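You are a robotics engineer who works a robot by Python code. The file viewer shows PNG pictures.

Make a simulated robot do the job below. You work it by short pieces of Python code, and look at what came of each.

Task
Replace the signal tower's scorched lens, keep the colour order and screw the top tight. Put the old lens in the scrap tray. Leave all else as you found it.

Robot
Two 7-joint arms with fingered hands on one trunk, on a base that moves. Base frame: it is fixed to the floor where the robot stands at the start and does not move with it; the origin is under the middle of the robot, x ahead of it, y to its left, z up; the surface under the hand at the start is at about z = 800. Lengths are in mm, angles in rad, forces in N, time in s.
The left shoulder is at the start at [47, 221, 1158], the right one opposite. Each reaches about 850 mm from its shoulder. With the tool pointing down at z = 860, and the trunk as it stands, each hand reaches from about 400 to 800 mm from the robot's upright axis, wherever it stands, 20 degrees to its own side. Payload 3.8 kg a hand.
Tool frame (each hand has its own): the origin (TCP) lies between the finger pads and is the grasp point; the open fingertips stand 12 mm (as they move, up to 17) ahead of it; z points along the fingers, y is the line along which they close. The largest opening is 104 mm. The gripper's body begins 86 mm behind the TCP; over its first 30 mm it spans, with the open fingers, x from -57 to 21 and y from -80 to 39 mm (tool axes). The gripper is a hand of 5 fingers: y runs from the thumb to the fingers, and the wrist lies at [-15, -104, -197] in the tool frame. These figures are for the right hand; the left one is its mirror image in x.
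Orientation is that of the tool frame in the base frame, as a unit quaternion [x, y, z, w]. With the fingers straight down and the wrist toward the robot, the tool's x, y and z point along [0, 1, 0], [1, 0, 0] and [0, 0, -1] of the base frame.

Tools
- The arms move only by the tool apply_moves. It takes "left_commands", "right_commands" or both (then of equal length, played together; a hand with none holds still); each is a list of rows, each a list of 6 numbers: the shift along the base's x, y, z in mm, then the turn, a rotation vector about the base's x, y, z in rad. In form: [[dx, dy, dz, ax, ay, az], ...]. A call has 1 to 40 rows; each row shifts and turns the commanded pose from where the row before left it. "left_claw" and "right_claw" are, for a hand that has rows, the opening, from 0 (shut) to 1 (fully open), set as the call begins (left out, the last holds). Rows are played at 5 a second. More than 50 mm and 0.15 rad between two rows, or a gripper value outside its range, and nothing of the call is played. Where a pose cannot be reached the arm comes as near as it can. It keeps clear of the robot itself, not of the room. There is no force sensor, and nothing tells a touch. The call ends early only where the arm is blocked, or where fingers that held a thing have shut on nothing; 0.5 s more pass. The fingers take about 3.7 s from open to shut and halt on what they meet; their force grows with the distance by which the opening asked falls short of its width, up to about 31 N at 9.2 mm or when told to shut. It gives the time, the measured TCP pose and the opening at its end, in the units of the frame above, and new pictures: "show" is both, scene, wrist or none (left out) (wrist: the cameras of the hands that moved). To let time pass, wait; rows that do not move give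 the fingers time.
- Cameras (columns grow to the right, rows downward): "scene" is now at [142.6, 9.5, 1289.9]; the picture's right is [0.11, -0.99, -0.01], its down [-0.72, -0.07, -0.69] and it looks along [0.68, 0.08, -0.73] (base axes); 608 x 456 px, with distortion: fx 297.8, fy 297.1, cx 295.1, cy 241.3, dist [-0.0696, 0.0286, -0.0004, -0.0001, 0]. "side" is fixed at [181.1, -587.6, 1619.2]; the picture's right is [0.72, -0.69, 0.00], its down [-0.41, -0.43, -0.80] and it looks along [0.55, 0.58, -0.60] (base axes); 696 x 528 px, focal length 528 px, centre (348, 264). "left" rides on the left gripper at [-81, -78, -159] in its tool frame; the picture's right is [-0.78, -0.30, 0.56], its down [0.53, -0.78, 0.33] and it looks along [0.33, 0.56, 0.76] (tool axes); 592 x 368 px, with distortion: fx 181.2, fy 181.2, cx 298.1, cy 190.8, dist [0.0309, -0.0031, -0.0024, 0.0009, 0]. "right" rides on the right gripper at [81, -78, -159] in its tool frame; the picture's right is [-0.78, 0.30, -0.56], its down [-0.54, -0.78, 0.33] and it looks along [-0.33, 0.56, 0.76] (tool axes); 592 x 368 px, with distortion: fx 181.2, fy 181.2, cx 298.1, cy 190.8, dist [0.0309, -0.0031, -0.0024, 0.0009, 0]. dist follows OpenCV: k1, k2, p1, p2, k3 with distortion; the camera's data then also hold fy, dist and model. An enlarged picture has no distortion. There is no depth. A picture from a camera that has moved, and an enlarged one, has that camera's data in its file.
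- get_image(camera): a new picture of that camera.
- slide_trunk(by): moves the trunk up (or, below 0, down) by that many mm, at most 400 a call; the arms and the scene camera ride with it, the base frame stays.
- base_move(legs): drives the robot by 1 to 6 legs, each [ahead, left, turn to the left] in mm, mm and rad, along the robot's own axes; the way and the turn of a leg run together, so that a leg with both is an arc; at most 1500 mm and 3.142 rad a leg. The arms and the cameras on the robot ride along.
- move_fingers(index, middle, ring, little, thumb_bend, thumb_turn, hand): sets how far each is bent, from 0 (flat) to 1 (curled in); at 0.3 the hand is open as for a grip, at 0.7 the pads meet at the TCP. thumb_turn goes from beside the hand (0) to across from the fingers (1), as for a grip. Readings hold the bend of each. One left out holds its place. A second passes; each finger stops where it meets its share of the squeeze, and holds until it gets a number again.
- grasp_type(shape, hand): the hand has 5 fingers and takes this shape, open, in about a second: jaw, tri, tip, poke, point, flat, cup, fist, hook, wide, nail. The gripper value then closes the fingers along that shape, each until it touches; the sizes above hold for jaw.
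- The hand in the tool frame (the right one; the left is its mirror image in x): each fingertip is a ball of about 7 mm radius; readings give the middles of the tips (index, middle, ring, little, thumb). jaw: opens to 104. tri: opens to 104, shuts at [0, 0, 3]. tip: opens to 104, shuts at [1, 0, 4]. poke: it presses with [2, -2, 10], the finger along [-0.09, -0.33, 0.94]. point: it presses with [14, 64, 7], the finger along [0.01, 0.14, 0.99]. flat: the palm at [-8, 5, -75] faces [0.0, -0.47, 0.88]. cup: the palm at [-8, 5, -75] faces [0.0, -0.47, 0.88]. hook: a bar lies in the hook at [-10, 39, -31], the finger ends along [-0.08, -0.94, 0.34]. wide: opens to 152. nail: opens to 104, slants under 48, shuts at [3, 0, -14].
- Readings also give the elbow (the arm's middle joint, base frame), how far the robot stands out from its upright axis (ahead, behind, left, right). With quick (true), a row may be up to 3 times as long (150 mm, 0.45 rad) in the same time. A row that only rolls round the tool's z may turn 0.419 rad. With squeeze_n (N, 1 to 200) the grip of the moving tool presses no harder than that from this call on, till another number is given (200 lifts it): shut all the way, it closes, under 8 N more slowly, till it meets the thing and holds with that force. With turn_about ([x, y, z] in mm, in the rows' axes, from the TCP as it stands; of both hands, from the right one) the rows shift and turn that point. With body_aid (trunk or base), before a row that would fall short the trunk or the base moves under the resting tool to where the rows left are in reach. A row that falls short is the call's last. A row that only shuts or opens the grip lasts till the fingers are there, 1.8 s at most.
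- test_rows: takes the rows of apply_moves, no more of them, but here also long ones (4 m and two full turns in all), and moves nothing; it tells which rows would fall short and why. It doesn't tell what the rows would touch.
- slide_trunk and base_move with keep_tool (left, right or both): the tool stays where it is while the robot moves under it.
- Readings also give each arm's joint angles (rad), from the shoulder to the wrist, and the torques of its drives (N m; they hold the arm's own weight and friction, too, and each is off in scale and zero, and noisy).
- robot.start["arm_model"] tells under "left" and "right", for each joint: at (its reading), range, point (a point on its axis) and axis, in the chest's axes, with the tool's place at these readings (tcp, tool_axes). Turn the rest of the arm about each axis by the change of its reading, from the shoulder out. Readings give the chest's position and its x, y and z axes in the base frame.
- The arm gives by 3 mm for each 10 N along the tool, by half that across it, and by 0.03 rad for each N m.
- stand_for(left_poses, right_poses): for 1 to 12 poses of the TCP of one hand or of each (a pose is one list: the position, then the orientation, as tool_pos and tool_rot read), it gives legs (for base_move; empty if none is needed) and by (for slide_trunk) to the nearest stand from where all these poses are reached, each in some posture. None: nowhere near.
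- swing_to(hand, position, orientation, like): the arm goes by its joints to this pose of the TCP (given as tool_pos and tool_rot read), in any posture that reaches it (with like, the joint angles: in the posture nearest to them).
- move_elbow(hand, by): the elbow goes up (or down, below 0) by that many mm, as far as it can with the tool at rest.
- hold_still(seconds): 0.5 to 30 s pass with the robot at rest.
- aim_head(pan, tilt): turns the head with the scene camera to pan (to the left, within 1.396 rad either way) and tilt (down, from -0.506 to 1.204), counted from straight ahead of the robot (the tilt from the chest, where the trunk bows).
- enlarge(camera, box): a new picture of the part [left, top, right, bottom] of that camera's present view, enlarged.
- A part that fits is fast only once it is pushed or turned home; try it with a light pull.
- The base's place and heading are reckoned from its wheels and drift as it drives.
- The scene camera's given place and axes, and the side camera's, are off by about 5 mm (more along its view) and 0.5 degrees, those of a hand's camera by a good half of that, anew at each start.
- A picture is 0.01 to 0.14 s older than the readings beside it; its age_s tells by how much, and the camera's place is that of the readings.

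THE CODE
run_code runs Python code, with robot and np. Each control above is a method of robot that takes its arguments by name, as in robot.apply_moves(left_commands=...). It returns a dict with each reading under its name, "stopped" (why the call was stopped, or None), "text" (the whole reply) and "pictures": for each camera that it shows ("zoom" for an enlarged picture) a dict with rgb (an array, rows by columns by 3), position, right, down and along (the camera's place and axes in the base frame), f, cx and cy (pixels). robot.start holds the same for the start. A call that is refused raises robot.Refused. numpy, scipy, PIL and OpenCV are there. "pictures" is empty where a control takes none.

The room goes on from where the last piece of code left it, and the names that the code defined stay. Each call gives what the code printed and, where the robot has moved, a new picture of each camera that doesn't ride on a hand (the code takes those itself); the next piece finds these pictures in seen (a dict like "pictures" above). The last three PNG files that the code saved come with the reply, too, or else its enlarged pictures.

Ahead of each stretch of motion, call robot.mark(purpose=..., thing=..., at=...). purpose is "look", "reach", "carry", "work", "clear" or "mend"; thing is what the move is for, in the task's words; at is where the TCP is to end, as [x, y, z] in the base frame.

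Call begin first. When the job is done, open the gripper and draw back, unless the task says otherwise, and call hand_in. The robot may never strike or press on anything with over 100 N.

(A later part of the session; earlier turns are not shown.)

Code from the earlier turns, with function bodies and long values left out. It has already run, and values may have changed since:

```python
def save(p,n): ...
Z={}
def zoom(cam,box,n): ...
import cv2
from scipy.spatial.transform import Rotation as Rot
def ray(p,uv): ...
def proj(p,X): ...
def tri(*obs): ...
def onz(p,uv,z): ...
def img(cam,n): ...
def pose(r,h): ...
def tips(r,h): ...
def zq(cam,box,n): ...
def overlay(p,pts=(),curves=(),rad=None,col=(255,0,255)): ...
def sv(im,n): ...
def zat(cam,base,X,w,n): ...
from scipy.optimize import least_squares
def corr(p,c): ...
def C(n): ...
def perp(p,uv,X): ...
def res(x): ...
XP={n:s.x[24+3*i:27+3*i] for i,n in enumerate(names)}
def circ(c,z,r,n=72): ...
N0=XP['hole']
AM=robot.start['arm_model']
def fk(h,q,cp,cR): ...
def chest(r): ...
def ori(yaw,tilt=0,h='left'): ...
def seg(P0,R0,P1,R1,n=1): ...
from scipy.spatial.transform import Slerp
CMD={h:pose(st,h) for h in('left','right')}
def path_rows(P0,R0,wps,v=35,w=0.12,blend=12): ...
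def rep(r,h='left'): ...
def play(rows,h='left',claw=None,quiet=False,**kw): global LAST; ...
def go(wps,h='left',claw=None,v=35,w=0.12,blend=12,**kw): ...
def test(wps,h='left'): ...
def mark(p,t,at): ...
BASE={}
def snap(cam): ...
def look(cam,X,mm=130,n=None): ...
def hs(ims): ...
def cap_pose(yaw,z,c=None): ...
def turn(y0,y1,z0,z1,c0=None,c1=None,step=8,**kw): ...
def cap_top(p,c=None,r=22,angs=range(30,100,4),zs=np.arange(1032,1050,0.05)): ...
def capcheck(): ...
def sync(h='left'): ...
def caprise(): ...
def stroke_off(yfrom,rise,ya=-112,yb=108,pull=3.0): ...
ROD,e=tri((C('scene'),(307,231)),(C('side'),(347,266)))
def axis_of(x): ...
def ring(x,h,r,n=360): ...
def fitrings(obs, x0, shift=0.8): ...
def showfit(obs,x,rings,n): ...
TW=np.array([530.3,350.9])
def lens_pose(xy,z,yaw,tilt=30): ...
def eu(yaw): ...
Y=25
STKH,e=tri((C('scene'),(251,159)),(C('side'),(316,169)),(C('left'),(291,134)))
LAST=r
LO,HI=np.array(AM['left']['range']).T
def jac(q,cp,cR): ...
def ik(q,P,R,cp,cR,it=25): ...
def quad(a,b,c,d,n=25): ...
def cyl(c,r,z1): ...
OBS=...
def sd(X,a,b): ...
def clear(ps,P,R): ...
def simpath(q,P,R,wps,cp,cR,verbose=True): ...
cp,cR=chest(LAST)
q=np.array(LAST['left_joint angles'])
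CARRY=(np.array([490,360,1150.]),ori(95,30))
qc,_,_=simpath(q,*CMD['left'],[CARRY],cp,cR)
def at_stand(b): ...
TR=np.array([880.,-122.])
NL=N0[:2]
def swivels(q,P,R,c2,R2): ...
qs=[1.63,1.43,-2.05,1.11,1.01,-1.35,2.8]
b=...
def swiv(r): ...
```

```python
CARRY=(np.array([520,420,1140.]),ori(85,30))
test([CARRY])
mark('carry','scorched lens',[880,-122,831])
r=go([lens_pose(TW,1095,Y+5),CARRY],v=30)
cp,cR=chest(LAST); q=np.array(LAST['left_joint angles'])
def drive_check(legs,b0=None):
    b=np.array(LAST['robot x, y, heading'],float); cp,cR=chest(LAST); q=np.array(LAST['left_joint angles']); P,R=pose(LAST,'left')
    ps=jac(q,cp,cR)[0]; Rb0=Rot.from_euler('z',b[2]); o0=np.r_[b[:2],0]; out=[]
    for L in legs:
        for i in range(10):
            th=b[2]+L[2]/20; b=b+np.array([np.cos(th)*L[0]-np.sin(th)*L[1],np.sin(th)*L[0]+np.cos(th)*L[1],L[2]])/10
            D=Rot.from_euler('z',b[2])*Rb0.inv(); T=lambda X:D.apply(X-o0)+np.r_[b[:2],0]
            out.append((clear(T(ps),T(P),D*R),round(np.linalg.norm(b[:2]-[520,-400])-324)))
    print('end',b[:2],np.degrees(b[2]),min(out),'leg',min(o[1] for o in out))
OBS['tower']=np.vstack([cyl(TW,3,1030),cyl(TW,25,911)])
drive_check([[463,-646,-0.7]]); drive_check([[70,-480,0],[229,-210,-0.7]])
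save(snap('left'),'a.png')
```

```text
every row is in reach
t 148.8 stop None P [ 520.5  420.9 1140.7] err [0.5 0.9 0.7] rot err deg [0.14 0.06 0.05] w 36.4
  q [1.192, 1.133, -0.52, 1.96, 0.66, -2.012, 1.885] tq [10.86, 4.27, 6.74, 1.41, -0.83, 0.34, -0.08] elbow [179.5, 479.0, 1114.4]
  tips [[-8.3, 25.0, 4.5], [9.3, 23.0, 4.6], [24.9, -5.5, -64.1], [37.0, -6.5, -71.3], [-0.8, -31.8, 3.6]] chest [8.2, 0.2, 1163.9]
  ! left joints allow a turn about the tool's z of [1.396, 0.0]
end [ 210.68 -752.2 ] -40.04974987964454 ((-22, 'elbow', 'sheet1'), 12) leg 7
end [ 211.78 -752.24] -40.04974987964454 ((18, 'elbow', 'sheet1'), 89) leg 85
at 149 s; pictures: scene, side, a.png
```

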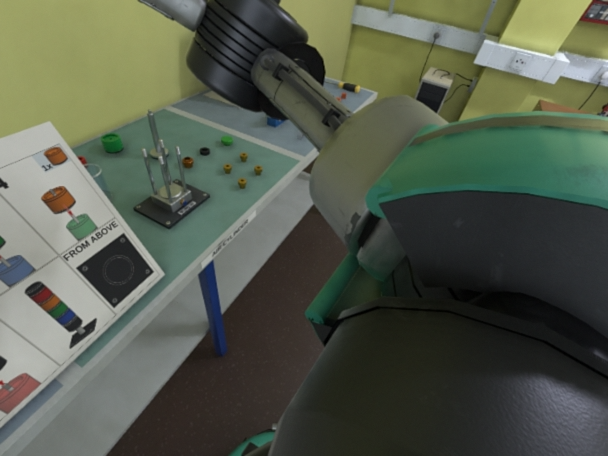

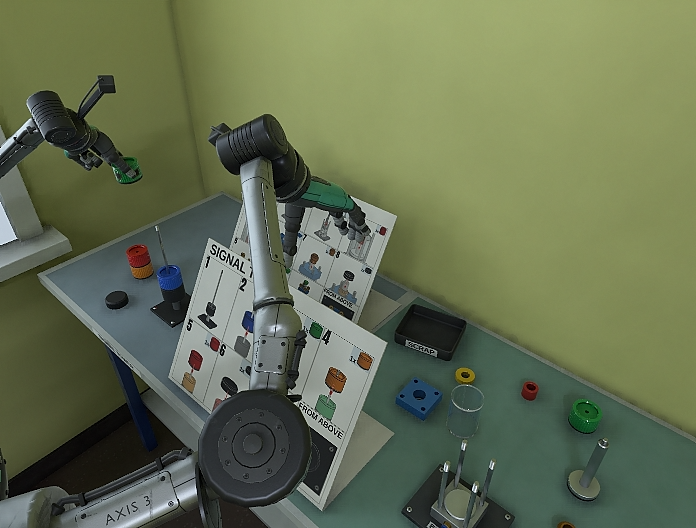

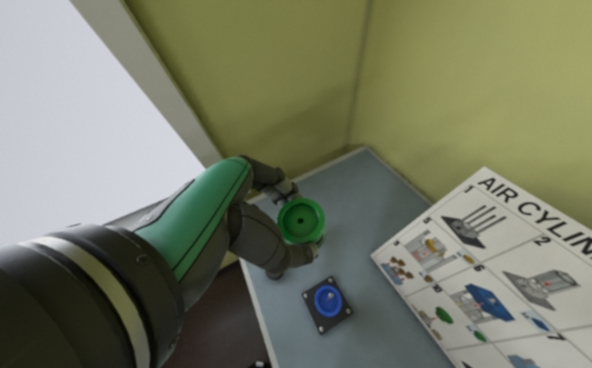

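```python
def arc(d,th):
    v=Rot.from_euler('z',-th/2).apply(np.r_[d,0])[:2]/np.sinc(th/2/np.pi); return [float(v[0]),float(v[1]),float(th)]
for a in[(40,-560),(40,-620),(30,-680)]:
    L=[[a[0],a[1],0],arc(np.array([210,-750])-a,-0.7)]; print(L); drive_check(L)
b=(211,-752,-40); c2,R2,P,R=at_stand(b)
simpath(q,P,R,[(P+[0,1,0],R),lens_pose([885,-190],1000,110),lens_pose(TR,900,115),lens_pose(TR,828,115),lens_pose(TR,900,115),lens_pose([905,-300],960,70),lens_pose(NL,900,15),lens_pose(NL,825,15)],c2,R2)
```

```text
[[40, -560, 0], [229.5009734654851, -122.67755857907159, -0.7]]
end [ 211.58 -752.03] -40.04974987964454 ((47, 'elbow', 'sheet1'), 121) leg 121
[[40, -620, 0], [208.5009734654851, -65.14780323831214, -0.7]]
end [ 211.58 -752.02] -40.04974987964454 ((54, 'fing', 'sheet1'), 183) leg 137
[[30, -680, 0], [197.08926602227834, -4.118047897552687, -0.7]]
end [ 211.59 -752.  ] -40.04974987964454 ((56, 'fing', 'sheet1'), 183) leg 144
    [ 879.31 -763.51 1140.  ] q [ 1.18  1.14 -0.52  1.97  0.67 -2.01  1.89] e 0.1 elbow [ 656. -498. 1115.] wrist [ 727. -758. 1303.] (112, 'elbow', 'rods')
    [ 883.01 -189.66 1003.03] q [ 0.94  2.1  -1.27  1.4   1.15 -1.19  2.39] e 0.0 elbow [ 497. -356. 1251.] wrist [ 814. -326. 1166.] (107, 'elbow', 'rods')
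    [ 877.99 -121.83  903.03] q [ 0.95  1.89 -1.55  1.08  1.21 -0.96  2.44] e 0.0 elbow [ 539. -364. 1203.] wrist [ 821. -264. 1066.] (68, 'fing', 'sheet2')
    [ 877.99 -121.83  831.03] q [ 0.92  1.73 -1.72  0.95  1.27 -0.82  2.54] e 0.0 elbow [ 566. -379. 1168.] wrist [ 821. -264.  994.] (60, 'wrist', 'glass')
    [ 877.99 -121.83  903.03] q [ 0.96  1.89 -1.56  1.08  1.21 -0.96  2.44] e 0.0 elbow [ 538. -363. 1202.] wrist [ 821. -264. 1066.] (68, 'fing', 'sheet2')
    [ 903.7  -298.46  963.03] q [ 0.97  2.22 -1.41  1.71  1.05 -0.67  2.14] e 0.0 elbow [ 465. -350. 1266.] wrist [ 763. -358. 1126.] (90, 'fing', 'sheet2')
    [ 912.2  -446.83  903.03] q [ 1.35  2.07 -1.68  1.61  2.   -0.36  0.42] e 0.1 elbow [ 481. -336. 1195.] wrist [ 783. -366. 1066.] (68, 'thumb', 'piston')
    [ 912.2  -446.83  828.03] q [ 1.52  1.96 -1.97  1.51  2.13 -0.23  0.24] e 0.1 elbow [ 502. -342. 1163.] wrist [ 782. -366.  991.] (52, 'thumb', 'piston')
at 149 s; pictures: none, as the robot has not moved
```

```python
mark('carry','scorched lens',[880,-122,831])
r=robot.base_move(legs=[[40,-620,0],[208.5,-65.1,-0.7]]); LAST=r; print(r['stopped'],r['robot x, y, heading'])
CMD={h:pose(r,h) for h in('left','right')}; rep(r)
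if not r['stopped']:
    r=robot.aim_head(pan=1.1,tilt=0.62); LAST=r
save(snap('left'),'a.png')
```

```text
None [212.7, -727.8, -0.677]
t 154.7 stop None P [ 880.2 -730.8 1139.8] err [0. 0. 0.] rot err deg [0. 0. 0.] w 36.5
  q [1.19, 1.133, -0.518, 1.962, 0.66, -2.012, 1.883] tq [11.52, 4.6, 6.65, 1.18, -0.79, 0.35, -0.09] elbow [652.6, -469.7, 1116.0]
  tips [[-7.7, 23.9, 4.0], [8.6, 23.6, 4.4], [24.9, -5.5, -64.1], [37.0, -6.5, -71.3], [0.4, -31.9, 3.4]] chest [219.0, -736.2, 1163.4]
at 157 s; pictures: scene, side, a.png
```

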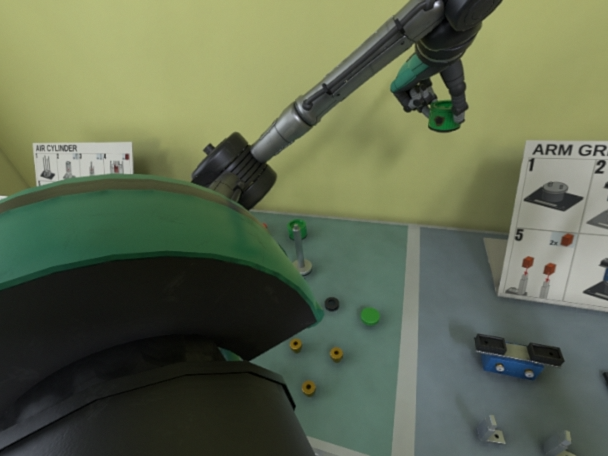

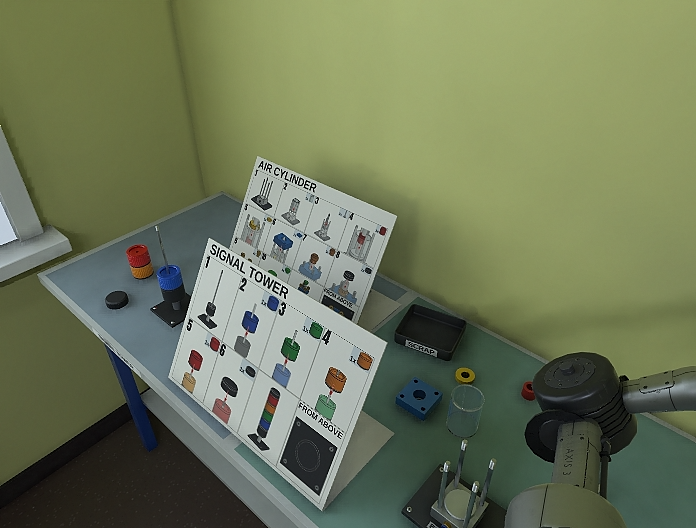

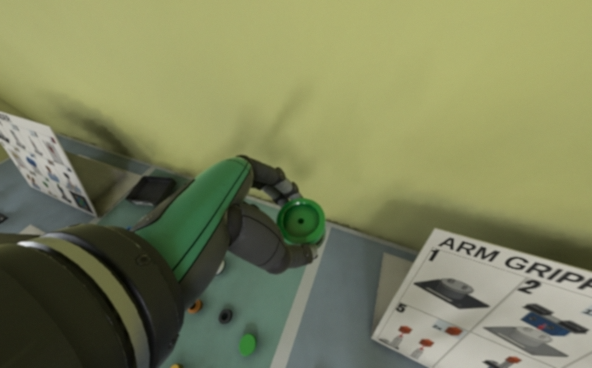

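```python
PIS=np.array([788.9,-509.0,932.3]); S2R=np.array([873.2,-1.0,1067.4]); S2L=np.array([821.7,408.3,1069.1])
TRC=[np.array(v) for v in([913.9,-32.7,827.5],[958.8,-151.7,827.5],[855.7,-187.3,827.5],[813.3,-68.7,827.5])]
p=look('scene',N0,170); sv(overlay(p,[N0,PIS]),'a')
p=look('scene',(S2R+S2L)/2,400,'sc2'); sv(overlay(p,[S2R,S2L]),'b')
p=look('left',[885,-110,828],260); sv(overlay(p,TRC),'c')
print(snap('side')['position'])
```

```text
[ 180.69 -587.32 1620.05]
at 157 s; pictures: a.png, b.png, c.png
```

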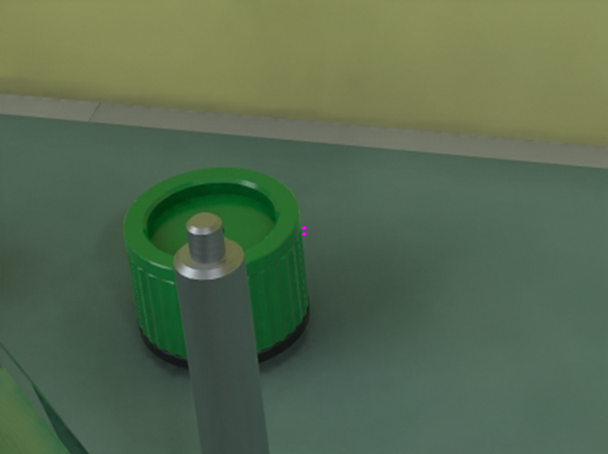

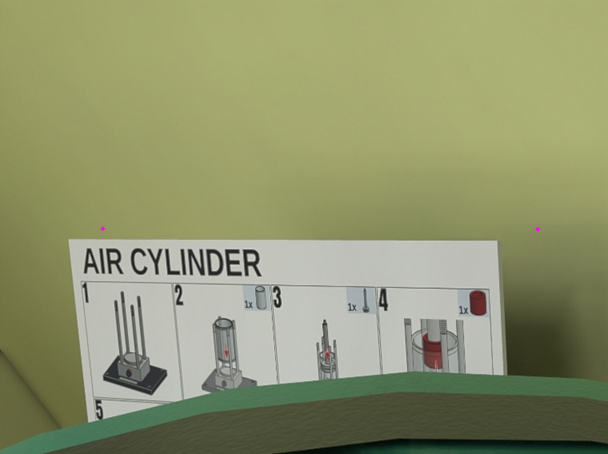

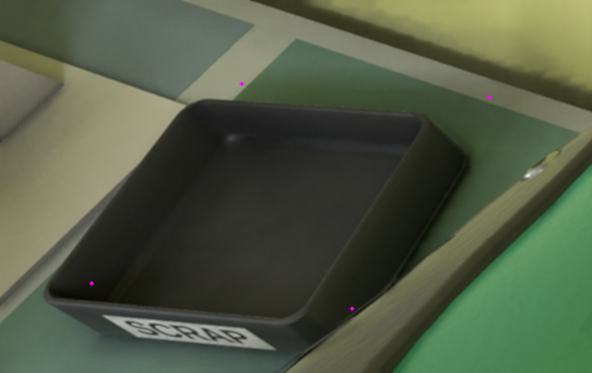

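```python
DR=np.zeros(3)
def W2O(X,d=None):
    d=DR if d is None else d; X=np.array(X,float)
    if X.shape[-1]==2: return W2O(np.r_[X,0],d)[:2]
    return Rot.from_euler('z',d[2]).apply(X)+np.r_[d[:2],0]
def fitdrift(obs):
    f=lambda d:np.concatenate([perp(p,uv,W2O(X,d))/s for p,uv,X,s in obs])
    s=least_squares(f,np.zeros(3),x_scale=[1,1,.002]); print('drift',s.x[:2],np.degrees(s.x[2]),'res',[round(float(np.linalg.norm(perp(p,uv,W2O(X,s.x)))),1) for p,uv,X,_ in obs]); return s.x
obs=[(C('scene'),(204,220),PIS,1.5),(C('scene'),(212,220),np.r_[NL,839.3],.7),(C('sc2'),(497,240),S2R,3),(C('sc2'),(68,239),S2L,3),(C('left'),(191,100),TRC[0],3),(C('left'),(425,115),TRC[1],3),(C('left'),(300,319),TRC[2],3),(C('left'),(47,297),TRC[3],3)]
DR=fitdrift(obs)
OBSW=dict(OBS); OBS={k:W2O(v) for k,v in OBSW.items()}
_corr=corr
def corr(p,c):
    q=_corr(p,c)
    if abs(p['position'][2]-1619.2)<.01:
        Rz=Rot.from_euler('z',DR[2]); q['position']=W2O(q['position'])
        for k in('right','down','along'): q[k]=Rz.apply(q[k])
    return q
TRo=W2O(TR); NLo=W2O(NL); print(TRo,NLo)
cp,cR=chest(LAST); q=np.array(LAST['left_joint angles'])
wps=[lens_pose(TRo+[15,-120],1040,105),lens_pose(TRo,940,115),lens_pose(TRo,828,115),lens_pose(TRo,900,115),lens_pose(NLo+[-5,150],960,70),lens_pose(NLo,900,15),lens_pose(NLo,825,15)]
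simpath(q,*CMD['left'],wps,cp,cR); test(wps)
```

```text
drift [-15.18  10.2 ] 0.8141492863072135 res [4.2, 0.7, 2.7, 5.8, 5.0, 6.9, 3.9, 5.5]
[866.46 -99.29] [ 902.78 -425.58]
    [ 879.51 -218.77 1043.03] q [ 0.95  2.16 -1.13  1.58  1.14 -1.3   2.37] e 0.0 elbow [ 475. -328. 1263.] wrist [ 799. -348. 1206.] (104, 'elbow', 'rods')
    [864.45 -99.12 943.03] q [ 0.97  1.98 -1.46  1.18  1.18 -1.05  2.4 ] e 0.0 elbow [ 512. -330. 1221.] wrist [ 807. -241. 1106.] (62, 'fing', 'sheet2')
    [864.45 -99.12 831.03] q [ 0.94  1.76 -1.72  1.03  1.21 -0.84  2.58] e 0.0 elbow [ 552. -346. 1174.] wrist [ 807. -241.  994.] (60, 'wrist', 'glass')
    [864.45 -99.12 903.03] q [ 0.98  1.92 -1.56  1.15  1.17 -0.98  2.47] e 0.0 elbow [ 524. -333. 1206.] wrist [ 807. -241. 1066.] (68, 'fing', 'sheet2')
    [ 896.48 -274.04  963.03] q [ 0.98  2.22 -1.4   1.72  1.04 -0.69  2.14] e 0.0 elbow [ 456. -322. 1262.] wrist [ 756. -334. 1126.] (90, 'fing', 'sheet2')
    [ 903.3  -423.63  903.03] q [ 1.33  2.07 -1.66  1.64  1.98 -0.35  0.45] e 0.2 elbow [ 473. -310. 1197.] wrist [ 774. -343. 1066.] (68, 'thumb', 'piston')
    [ 903.3  -423.63  828.03] q [ 1.49  1.96 -1.95  1.54  2.11 -0.21  0.27] e 0.1 elbow [ 496. -315. 1166.] wrist [ 774. -343.  991.] (52, 'thumb', 'piston')
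every row is in reach
at 157 s; pictures: scene, side
```

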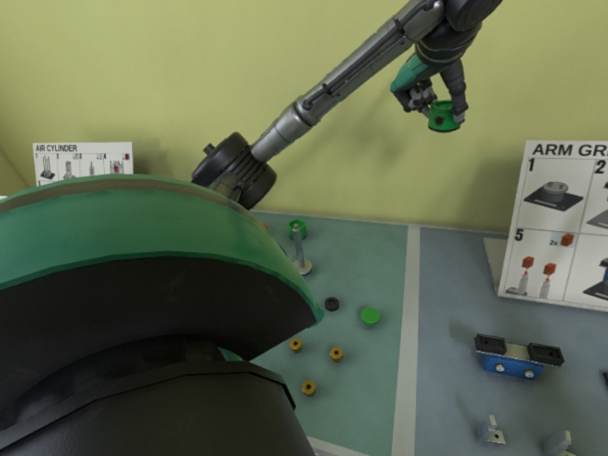

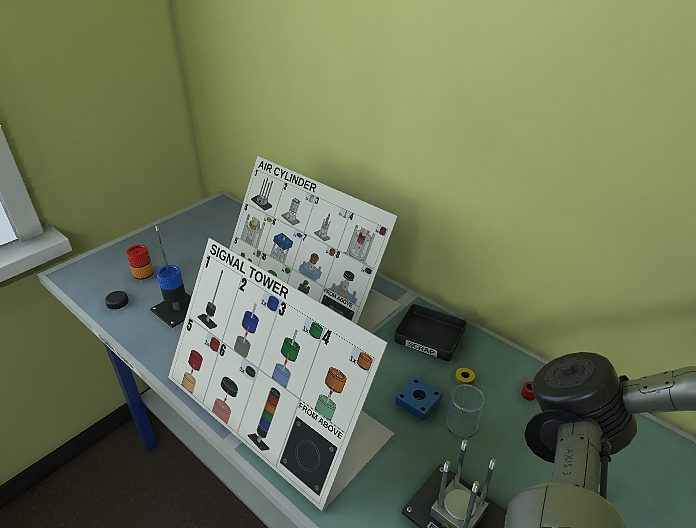

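```python
TR=np.array([884.,-113.]); TRo=W2O(TR)
mark('carry','scorched lens',lens_pose(TRo,828,113)[0])
r=go([lens_pose(TRo+[15,-120],1040,105),lens_pose(TRo,950,113),lens_pose(TRo,890,113)],v=32,blend=25)
print(clear(jac(np.array(r['left_joint angles']),*chest(r))[0],*pose(r,'left')))
p=look('side',np.r_[TRo,850],260); sv(overlay(p,W2O(np.array(TRC)),[circ(TRo,904.5,25)]),'a')
p=look('left',np.r_[TRo,828],300); sv(overlay(p,W2O(np.array(TRC)),[circ(TRo,904.5,25),circ(TRo,803,25)]),'b'); save(BASE['left'],'c.png')
```

```text
t 162.9 stop None P [868.7 -89.2 895.5] err [0.37 0.79 2.47] rot err deg [ 0.03  0.32 -0.15] w 36.5
  q [1.002, 1.888, -1.611, 1.087, 1.182, -0.918, 2.424] tq [0.26, 12.51, 5.2, -3.36, -0.74, -0.25, -0.05] elbow [528.4, -334.1, 1198.4]
  tips [[-7.7, 23.9, 4.0], [9.3, 22.9, 3.7], [24.9, -5.5, -64.1], [37.0, -6.5, -71.3], [-1.6, -32.9, 2.9]] chest [217.9, -735.1, 1164.4]
  ! left joints allow a turn about the tool's z of [2.443, -0.698]
(62, 'fing', 'sheet2')
at 163 s; pictures: scene, side, a.png, b.png, c.png
```

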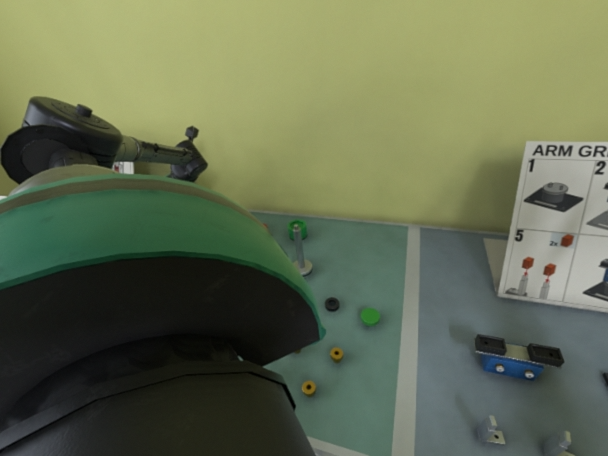

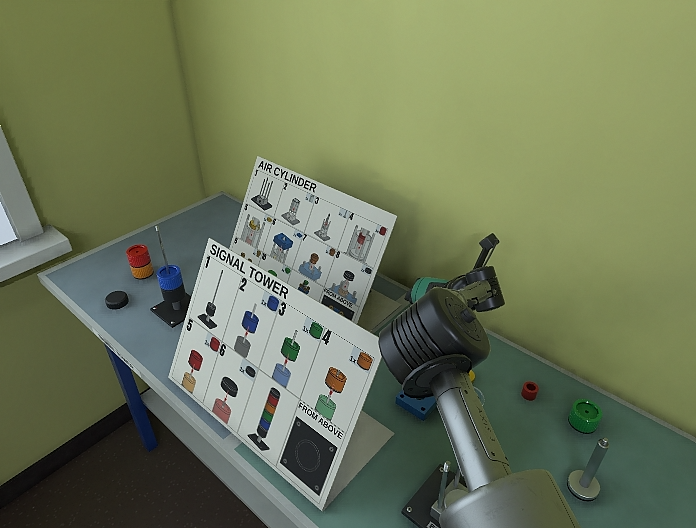

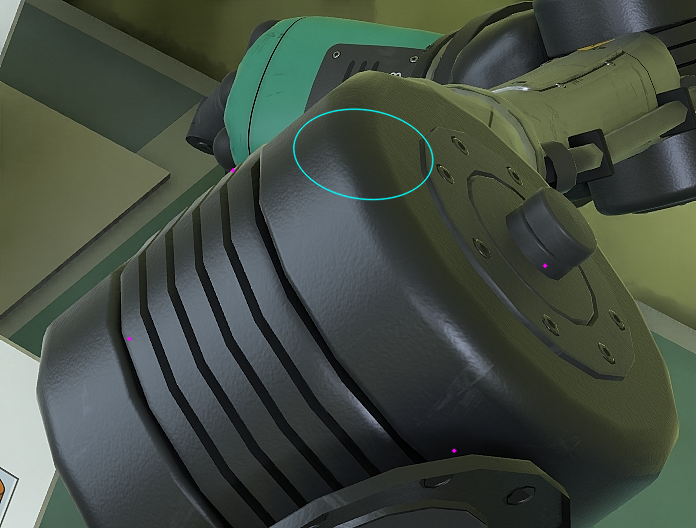

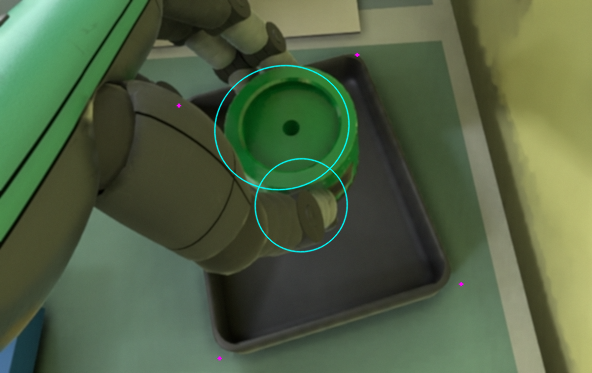

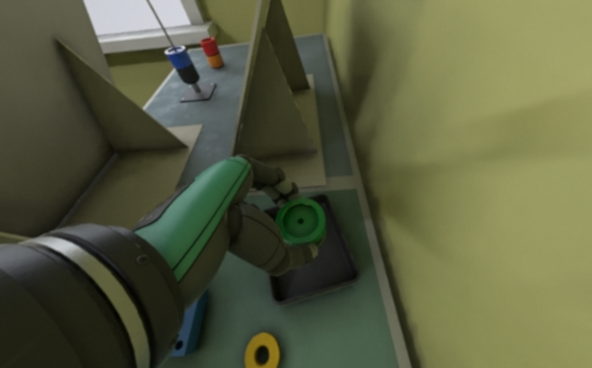

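```python
r=go([lens_pose(TRo,827,113)],v=14)
assert not r['stopped']
a=look('left',np.r_[TRo,828],220)
mark('clear','scorched lens',lens_pose(TRo,910,113)[0])
r=play([[0]*6],claw=0.68)
b=look('left',np.r_[TRo,828],220); sv(hs([a['rgb'],b['rgb']]),'a')
mark('reach','new green lens',lens_pose(NLo,825,15)[0])
r=go([lens_pose(TRo,915,113),lens_pose(NLo+[-5,150],965,70),lens_pose(NLo,925,15),lens_pose(NLo,875,15)],claw=0.78,v=30,blend=18)
print(clear(jac(np.array(r['left_joint angles']),*chest(r))[0],*pose(r,'left')))
ims=[]
for c in('scene','side','left'):
    p=look(c,np.r_[NLo,845],150); ims.append(overlay(p,tips(LAST,'left')[[0,1,4]],[circ(NLo,839.3,25)]))
sv(hs(ims[:2]),'b'); sv(ims[2],'c')
```

```text
t 164.6 stop None P [867.7 -88.  832.3] err [-0.63  1.99  2.27] rot err deg [ 0.27  0.25 -0.1 ] w 36.4
  q [0.963, 1.752, -1.759, 0.977, 1.23, -0.791, 2.524] tq [0.47, 11.58, 3.32, -3.58, -0.42, -0.08, -0.11] elbow [555.4, -349.1, 1170.0]
  tips [[-8.9, 24.1, 4.3], [7.3, 24.6, 4.4], [24.9, -5.5, -64.1], [37.0, -6.5, -71.3], [1.7, -33.0, 3.5]] chest [217.9, -735.2, 1164.4]
  ! left joints allow a turn about the tool's z of [1.396, -0.524]
t 166.3 stop None P [869.4 -89.  831.9] err [1.07 0.99 1.87] rot err deg [ 0.16  0.23 -0.13] w 70.0
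  q [0.963, 1.752, -1.759, 0.977, 1.232, -0.791, 2.524] tq [1.11, 13.15, 3.82, -4.07, -0.62, -0.19, -0.05] elbow [555.4, -349.1, 1170.0]
  tips [[-8.8, 41.3, 3.7], [8.4, 42.2, 5.0], [25.1, -7.6, -56.9], [36.6, -8.2, -63.2], [0.9, -43.3, 3.4]] chest [217.9, -735.2, 1164.4]
  ! left joints allow a turn about the tool's z of [1.396, -0.524]
t 171.2 stop None P [ 904.3 -423.5  878.3] err [1.   0.13 0.27] rot err deg [-0.02  0.05 -0.04] w 80.3
  q [1.351, 2.035, -1.737, 1.613, 2.018, -0.3, 0.398] tq [0.62, 5.96, 8.12, -0.5, 0.04, 0.95, -0.02] elbow [481.2, -311.5, 1189.6]
  tips [[-9.4, 46.3, 4.5], [8.1, 48.4, 4.0], [25.1, -7.6, -56.9], [36.3, -8.6, -62.5], [0.2, -47.8, 3.6]] chest [218.1, -734.8, 1163.2]
  ! left joints allow a turn about the tool's z of [0.0, 0.0]
(69, 'thumb', 'piston')
at 171 s; pictures: scene, side, a.png, b.png, c.png
```

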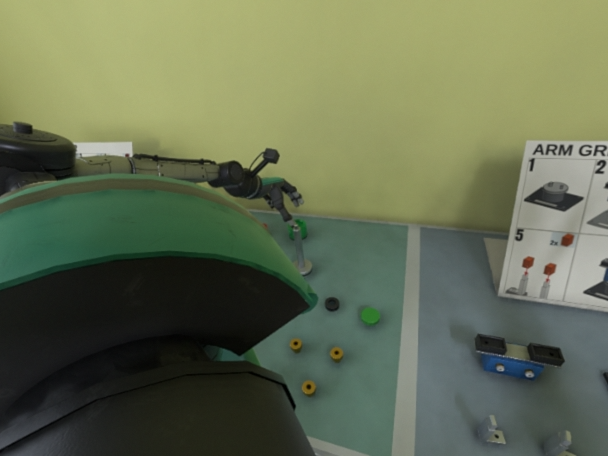

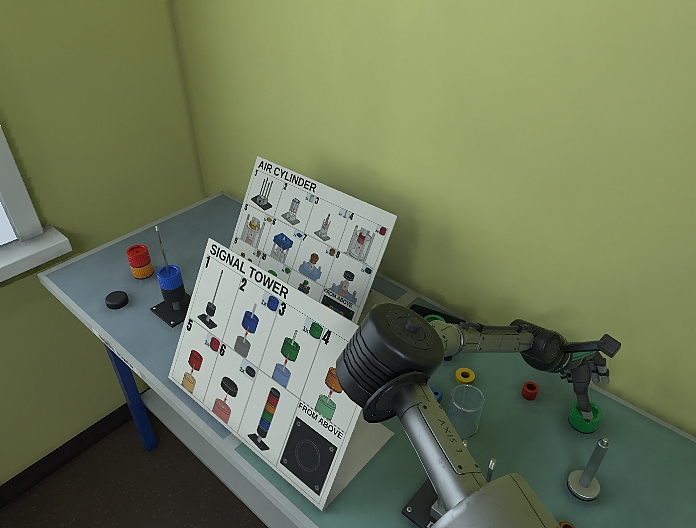

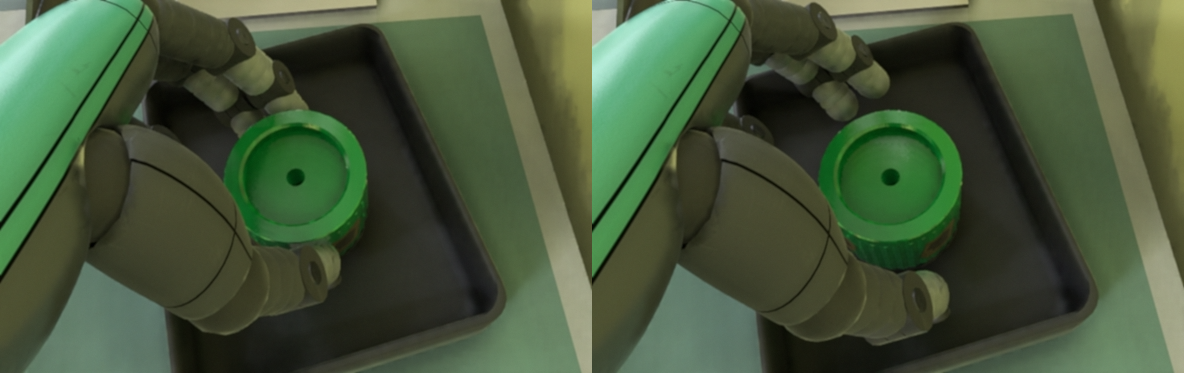

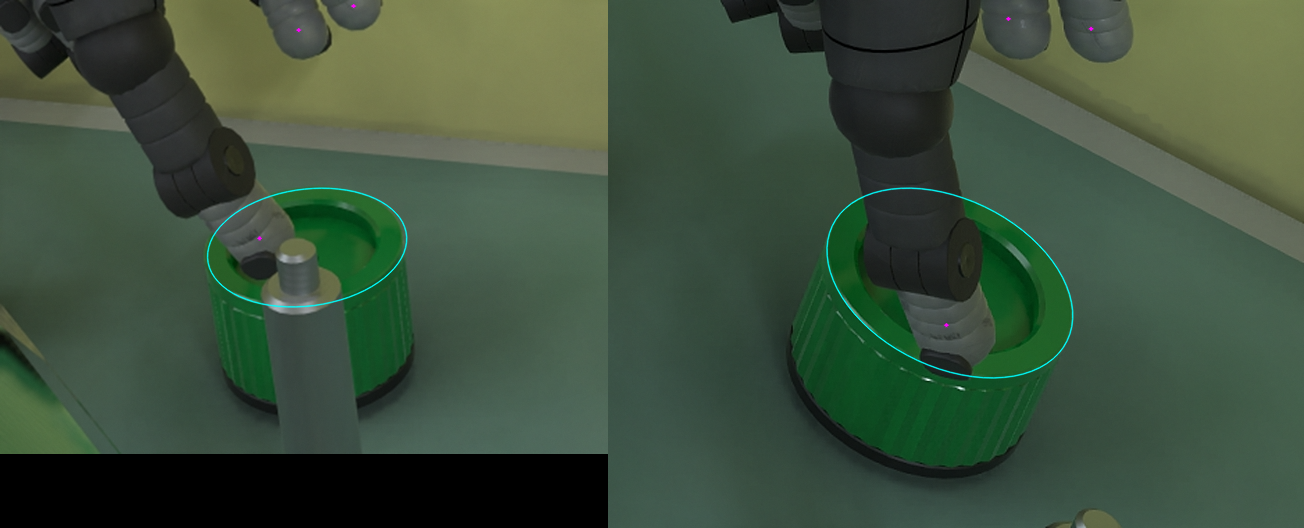

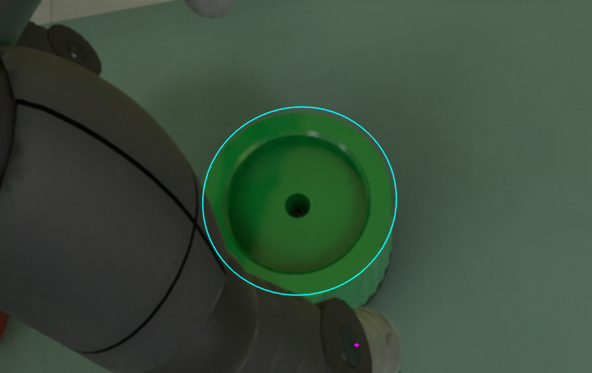

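```python
CMD['left']=(CMD['left'][0]+[0.5,0.8,1.2],CMD['left'][1])
h=onz(C('left'),(297,205),834); print(h,NLo)
g=(h[:2]+NLo)/2
r=go([lens_pose(g,823.5,15)],v=14)
r=play([[0]*6],claw=0.0,squeeze_n=20)
if r['left_grip_width']>44: r=play([[0]*6]*2,claw=0.0)
a=look('left',np.r_[g,835],130)
mark('carry','new green lens',lens_pose(W2O(TW),932,25)[0])
hd=np.degrees(LAST['robot x, y, heading'][2]); o=np.array(LAST['robot x, y, heading'][:2])
cxy=o+Rot.from_euler('z',hd,degrees=True).apply([510,350,0])[:2]; print(cxy)
wps=[lens_pose(g,1000,15),lens_pose(cxy,1135,25+hd)]
simpath(np.array(LAST['left_joint angles']),*CMD['left'],wps,*chest(LAST)); test(wps)
sv(hs([a['rgb'],look('side',np.r_[g,835],130)['rgb']]),'a')
```

```text
[ 901.99 -424.81  834.  ] [ 902.78 -425.58]
t 172.6 stop None P [ 901.9 -423.5  827.4] err [-1.   -0.25  0.87] rot err deg [-0.02  0.05 -0.04] w 80.3
  q [1.487, 1.969, -1.953, 1.546, 2.11, -0.213, 0.264] tq [1.36, 3.35, 7.64, -0.7, 0.09, 0.95, -0.08] elbow [494.5, -314.8, 1167.5]
  tips [[-9.4, 46.3, 4.5], [8.1, 48.4, 4.0], [25.1, -7.6, -56.9], [36.3, -8.6, -62.5], [0.2, -47.8, 3.6]] chest [218.2, -734.8, 1163.2]
  ! left joints allow a turn about the tool's z of [0.0, 0.0]
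t 175.0 stop None P [ 902.1 -423.3  827.1] err [-0.8  -0.05  0.57] rot err deg [ 0.16  0.05 -0.12] w 40.5
  q [1.485, 1.967, -1.953, 1.545, 2.11, -0.211, 0.265] tq [1.24, 3.45, 7.37, -0.41, 0.1, 0.84, -0.06] elbow [491.7, -318.0, 1164.6]
  tips [[-9.1, 26.8, 4.0], [9.2, 27.9, 3.3], [25.2, -7.4, -62.0], [35.6, -6.4, -67.0], [-0.1, -29.0, 3.4]] chest [218.1, -734.7, 1163.2]
  ! left joints allow a turn about the tool's z of [0.0, 0.0]
[ 829.47 -773.05]
    [ 902.9  -423.25 1003.03] q [ 1.26  2.17 -1.37  1.69  1.97 -0.58  0.53] e 0.0 elbow [ 451. -308. 1224.] wrist [ 773. -342. 1166.] (62, 'thumb', 'piston')
    [ 830.86 -771.59 1138.03] q [ 1.    1.52 -0.42  1.95  1.49 -1.22  1.05] e 0.1 elbow [ 600. -384. 1161.] wrist [ 756. -638. 1301.] (89, 'thumb', 'piston')
every row is in reach
at 175 s; pictures: scene, side, a.png
```

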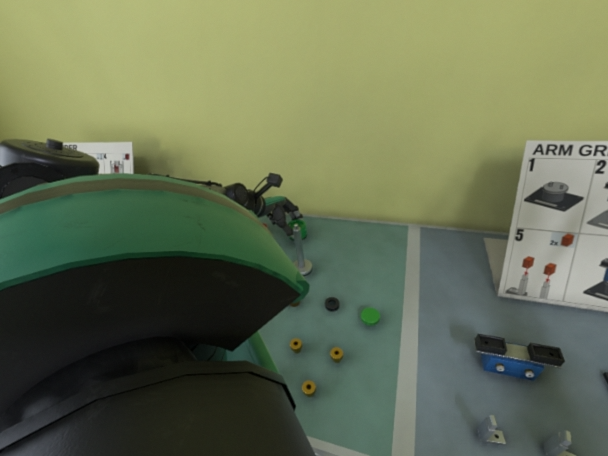

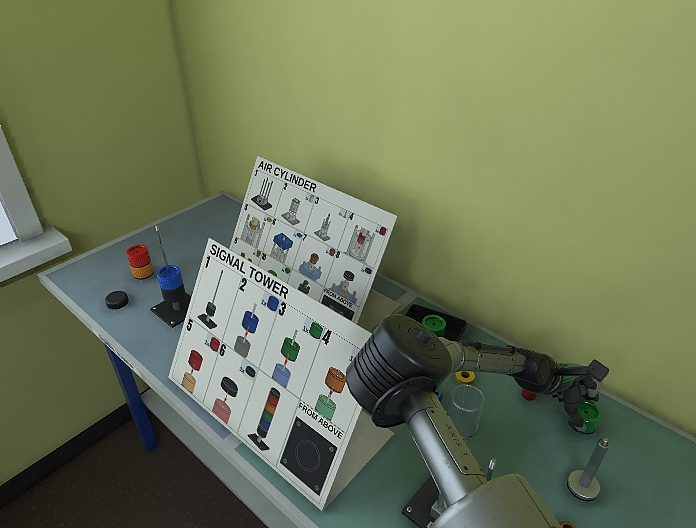

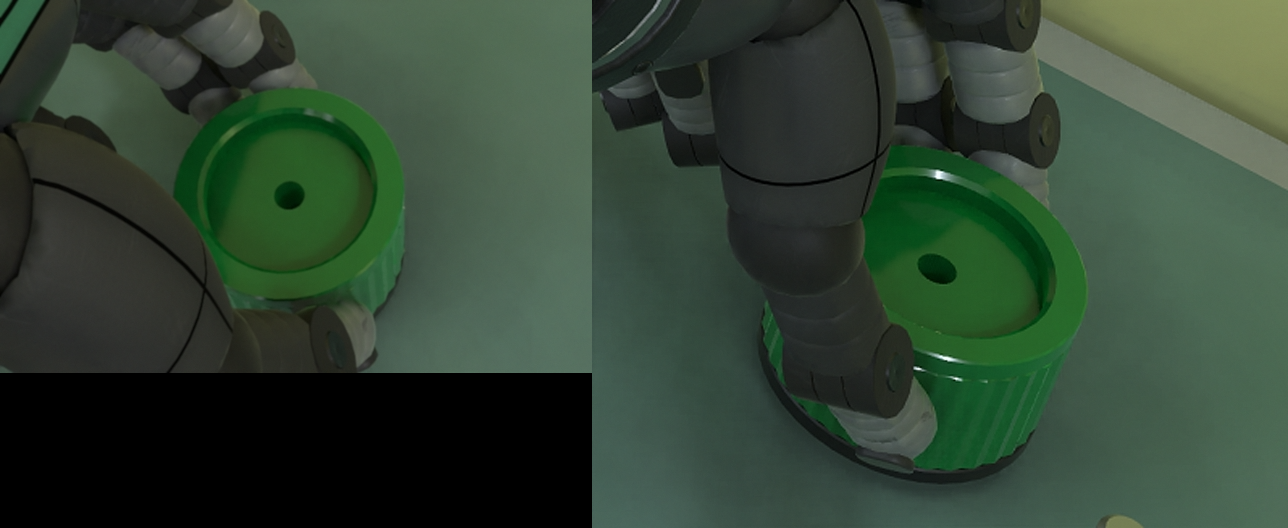

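```python
r=go(wps,v=30,blend=25)
assert not r['stopped']
legs=[[-210,66,0.69],[-45,595,0]]
drive_check(legs)
print(r['left_grip_width'],r['stands out'])
```

```text
t 179.6 stop None P [ 831.4 -770.1 1137.8] err [ 0.54  1.49 -0.23] rot err deg [ 0.02 -0.03  0.06] w 39.5
  q [1.023, 1.536, -0.456, 1.951, 1.499, -1.206, 1.045] tq [8.39, 7.6, 7.98, -0.34, -0.21, 1.05, -0.1] elbow [596.5, -383.4, 1165.1]
  tips [[-9.1, 26.8, 4.0], [9.2, 27.9, 3.3], [24.8, -5.2, -65.3], [37.1, -5.3, -70.6], [-0.1, -29.0, 3.4]] chest [218.2, -735.0, 1163.2]
  ! left joints allow a turn about the tool's z of [2.443, -2.443]
end [-15.14  -5.4 ] 0.8594366926962269 ((50, 'fing', 'sheet1'), 174) leg 120
39.5 [671.0, 360.0, 576.0, 407.0]
at 180 s; pictures: scene, side
```

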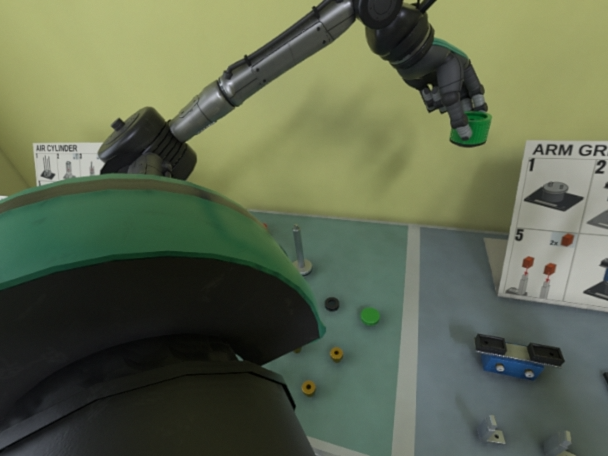

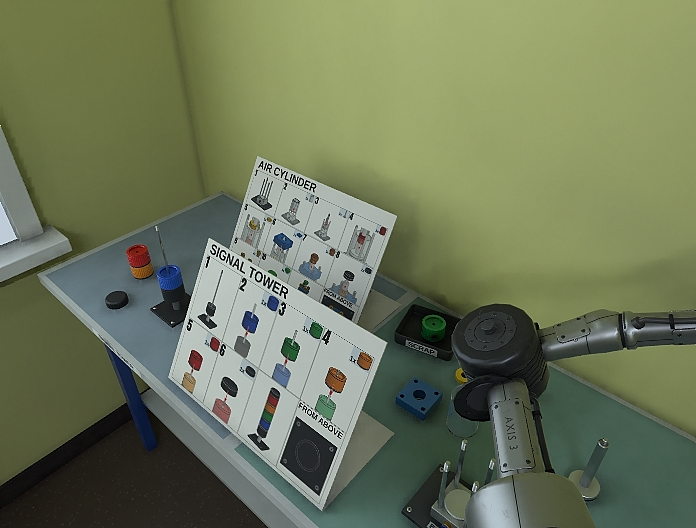

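```python
r=robot.base_move(legs=legs); LAST=r; print(r['stopped'],r['robot x, y, heading'])
CMD={h:pose(r,h) for h in('left','right')}; rep(r)
r=robot.aim_head(pan=0.108,tilt=0.688); LAST=r
print(np.degrees((CMD['left'][1]*ori(25,30).inv()).as_rotvec()))
DR=np.zeros(3)
p=look('scene',np.r_[TW,830],240,'sc2'); sv(overlay(p,[XP['s1'],XP['s2'],XP['s3']]),'a')
p=look('scene',np.r_[TW,1085],200); sv(overlay(p,[ROD]),'b')
p=look('left',np.r_[TW,1030],230); sv(overlay(p,[ROD,XP['s1'],XP['s2'],XP['s3']]),'c')
```

```text
None [8.1, -14.9, -0.036]
t 185.9 stop None P [ 528.2  324.7 1138.8] err [0. 0. 0.] rot err deg [0. 0. 0.] w 39.5
  q [1.023, 1.539, -0.457, 1.951, 1.503, -1.203, 1.045] tq [8.22, 7.19, 7.81, -0.03, -0.14, 1.0, -0.07] elbow [106.2, 496.5, 1165.4]
  tips [[-9.1, 26.8, 4.0], [9.2, 27.9, 3.3], [24.8, -5.2, -65.3], [37.1, -5.3, -70.6], [-0.1, -29.0, 3.4]] chest [17.0, -14.6, 1163.8]
[ 0.01 -0.14 -1.92]
at 188 s; pictures: scene, side, a.png, b.png, c.png
```

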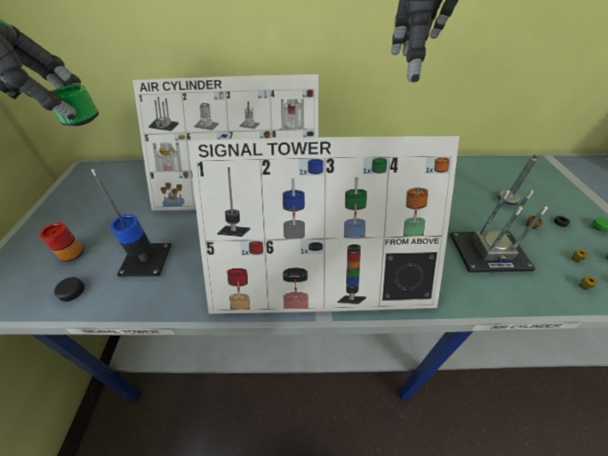

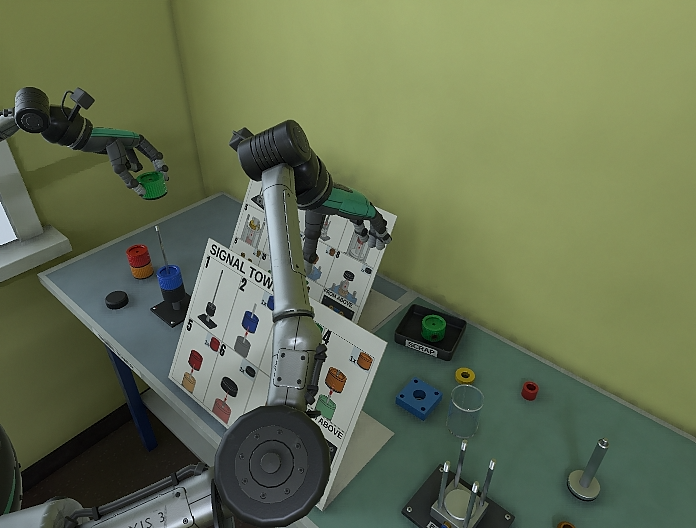

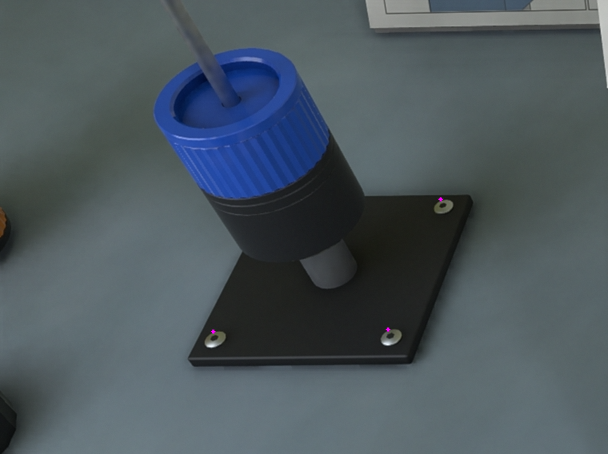

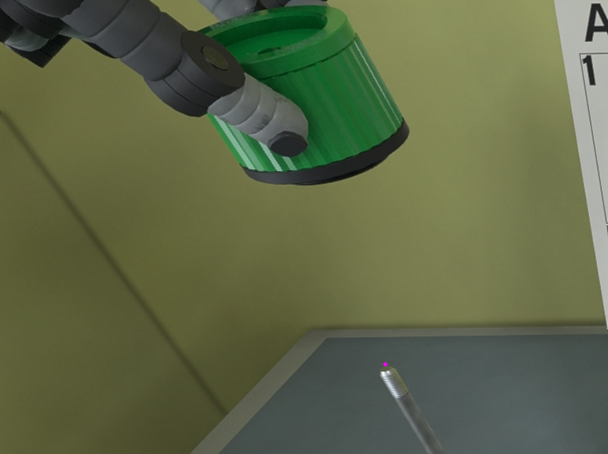

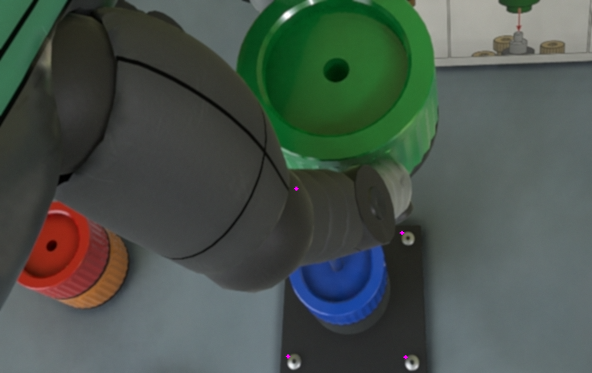

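```python
obs=[(C('sc2'),(215,338),XP['s1'],1),(C('sc2'),(391,336),XP['s2'],1),(C('sc2'),(443,205),XP['s3'],1),(C('scene'),(386,369),ROD,1),
(C('left'),(294,361),XP['s1'],1),(C('left'),(412,362),XP['s2'],1),(C('left'),(408,238),XP['s3'],1),(C('left'),(52,245),STKH,1.5)]
DR=fitdrift(obs); OBS={k:W2O(v) for k,v in OBSW.items()}
TWo=W2O(TW); RODo=W2O(ROD); print(TWo,RODo)
mark('carry','new green lens',lens_pose(TWo,931,23)[0])
Y=23
r=go([lens_pose(TWo,1063,Y)],v=20)
def views(X,mm=125):
    for c,n in(('scene','a'),('side','b'),('left','c')):
        p=look(c,X,mm); sv(overlay(p,[RODo] if c!='left' else []),n)
views(np.r_[TWo,1052])
```

```text
drift [-4.06 -2.36] -0.13806665250515887 res [0.8, 0.6, 1.0, 1.0, 1.0, 1.0, 0.6, 1.8]
[527.08 347.26] [ 526.86  347.2  1029.8 ]
t 189.2 stop None P [ 526.7  348.2 1064.7] err [-0.62 -1.06 -1.33] rot err deg [ 0.01 -0.15  0.08] w 39.1
  q [0.904, 1.738, -0.641, 1.988, 1.574, -0.855, 0.988] tq [7.16, 7.98, 8.79, -0.83, -0.1, 0.88, -0.1] elbow [68.8, 493.2, 1195.5]
  tips [[-8.9, 28.5, 4.5], [10.1, 28.7, 3.7], [25.2, -4.4, -65.8], [37.0, -5.1, -70.5], [-0.1, -29.0, 3.4]] chest [17.3, -15.8, 1163.2]
  ! left joints allow a turn about the tool's z of [2.443, -2.618]
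at 189 s; pictures: scene, side, a.png, b.png, c.png
```

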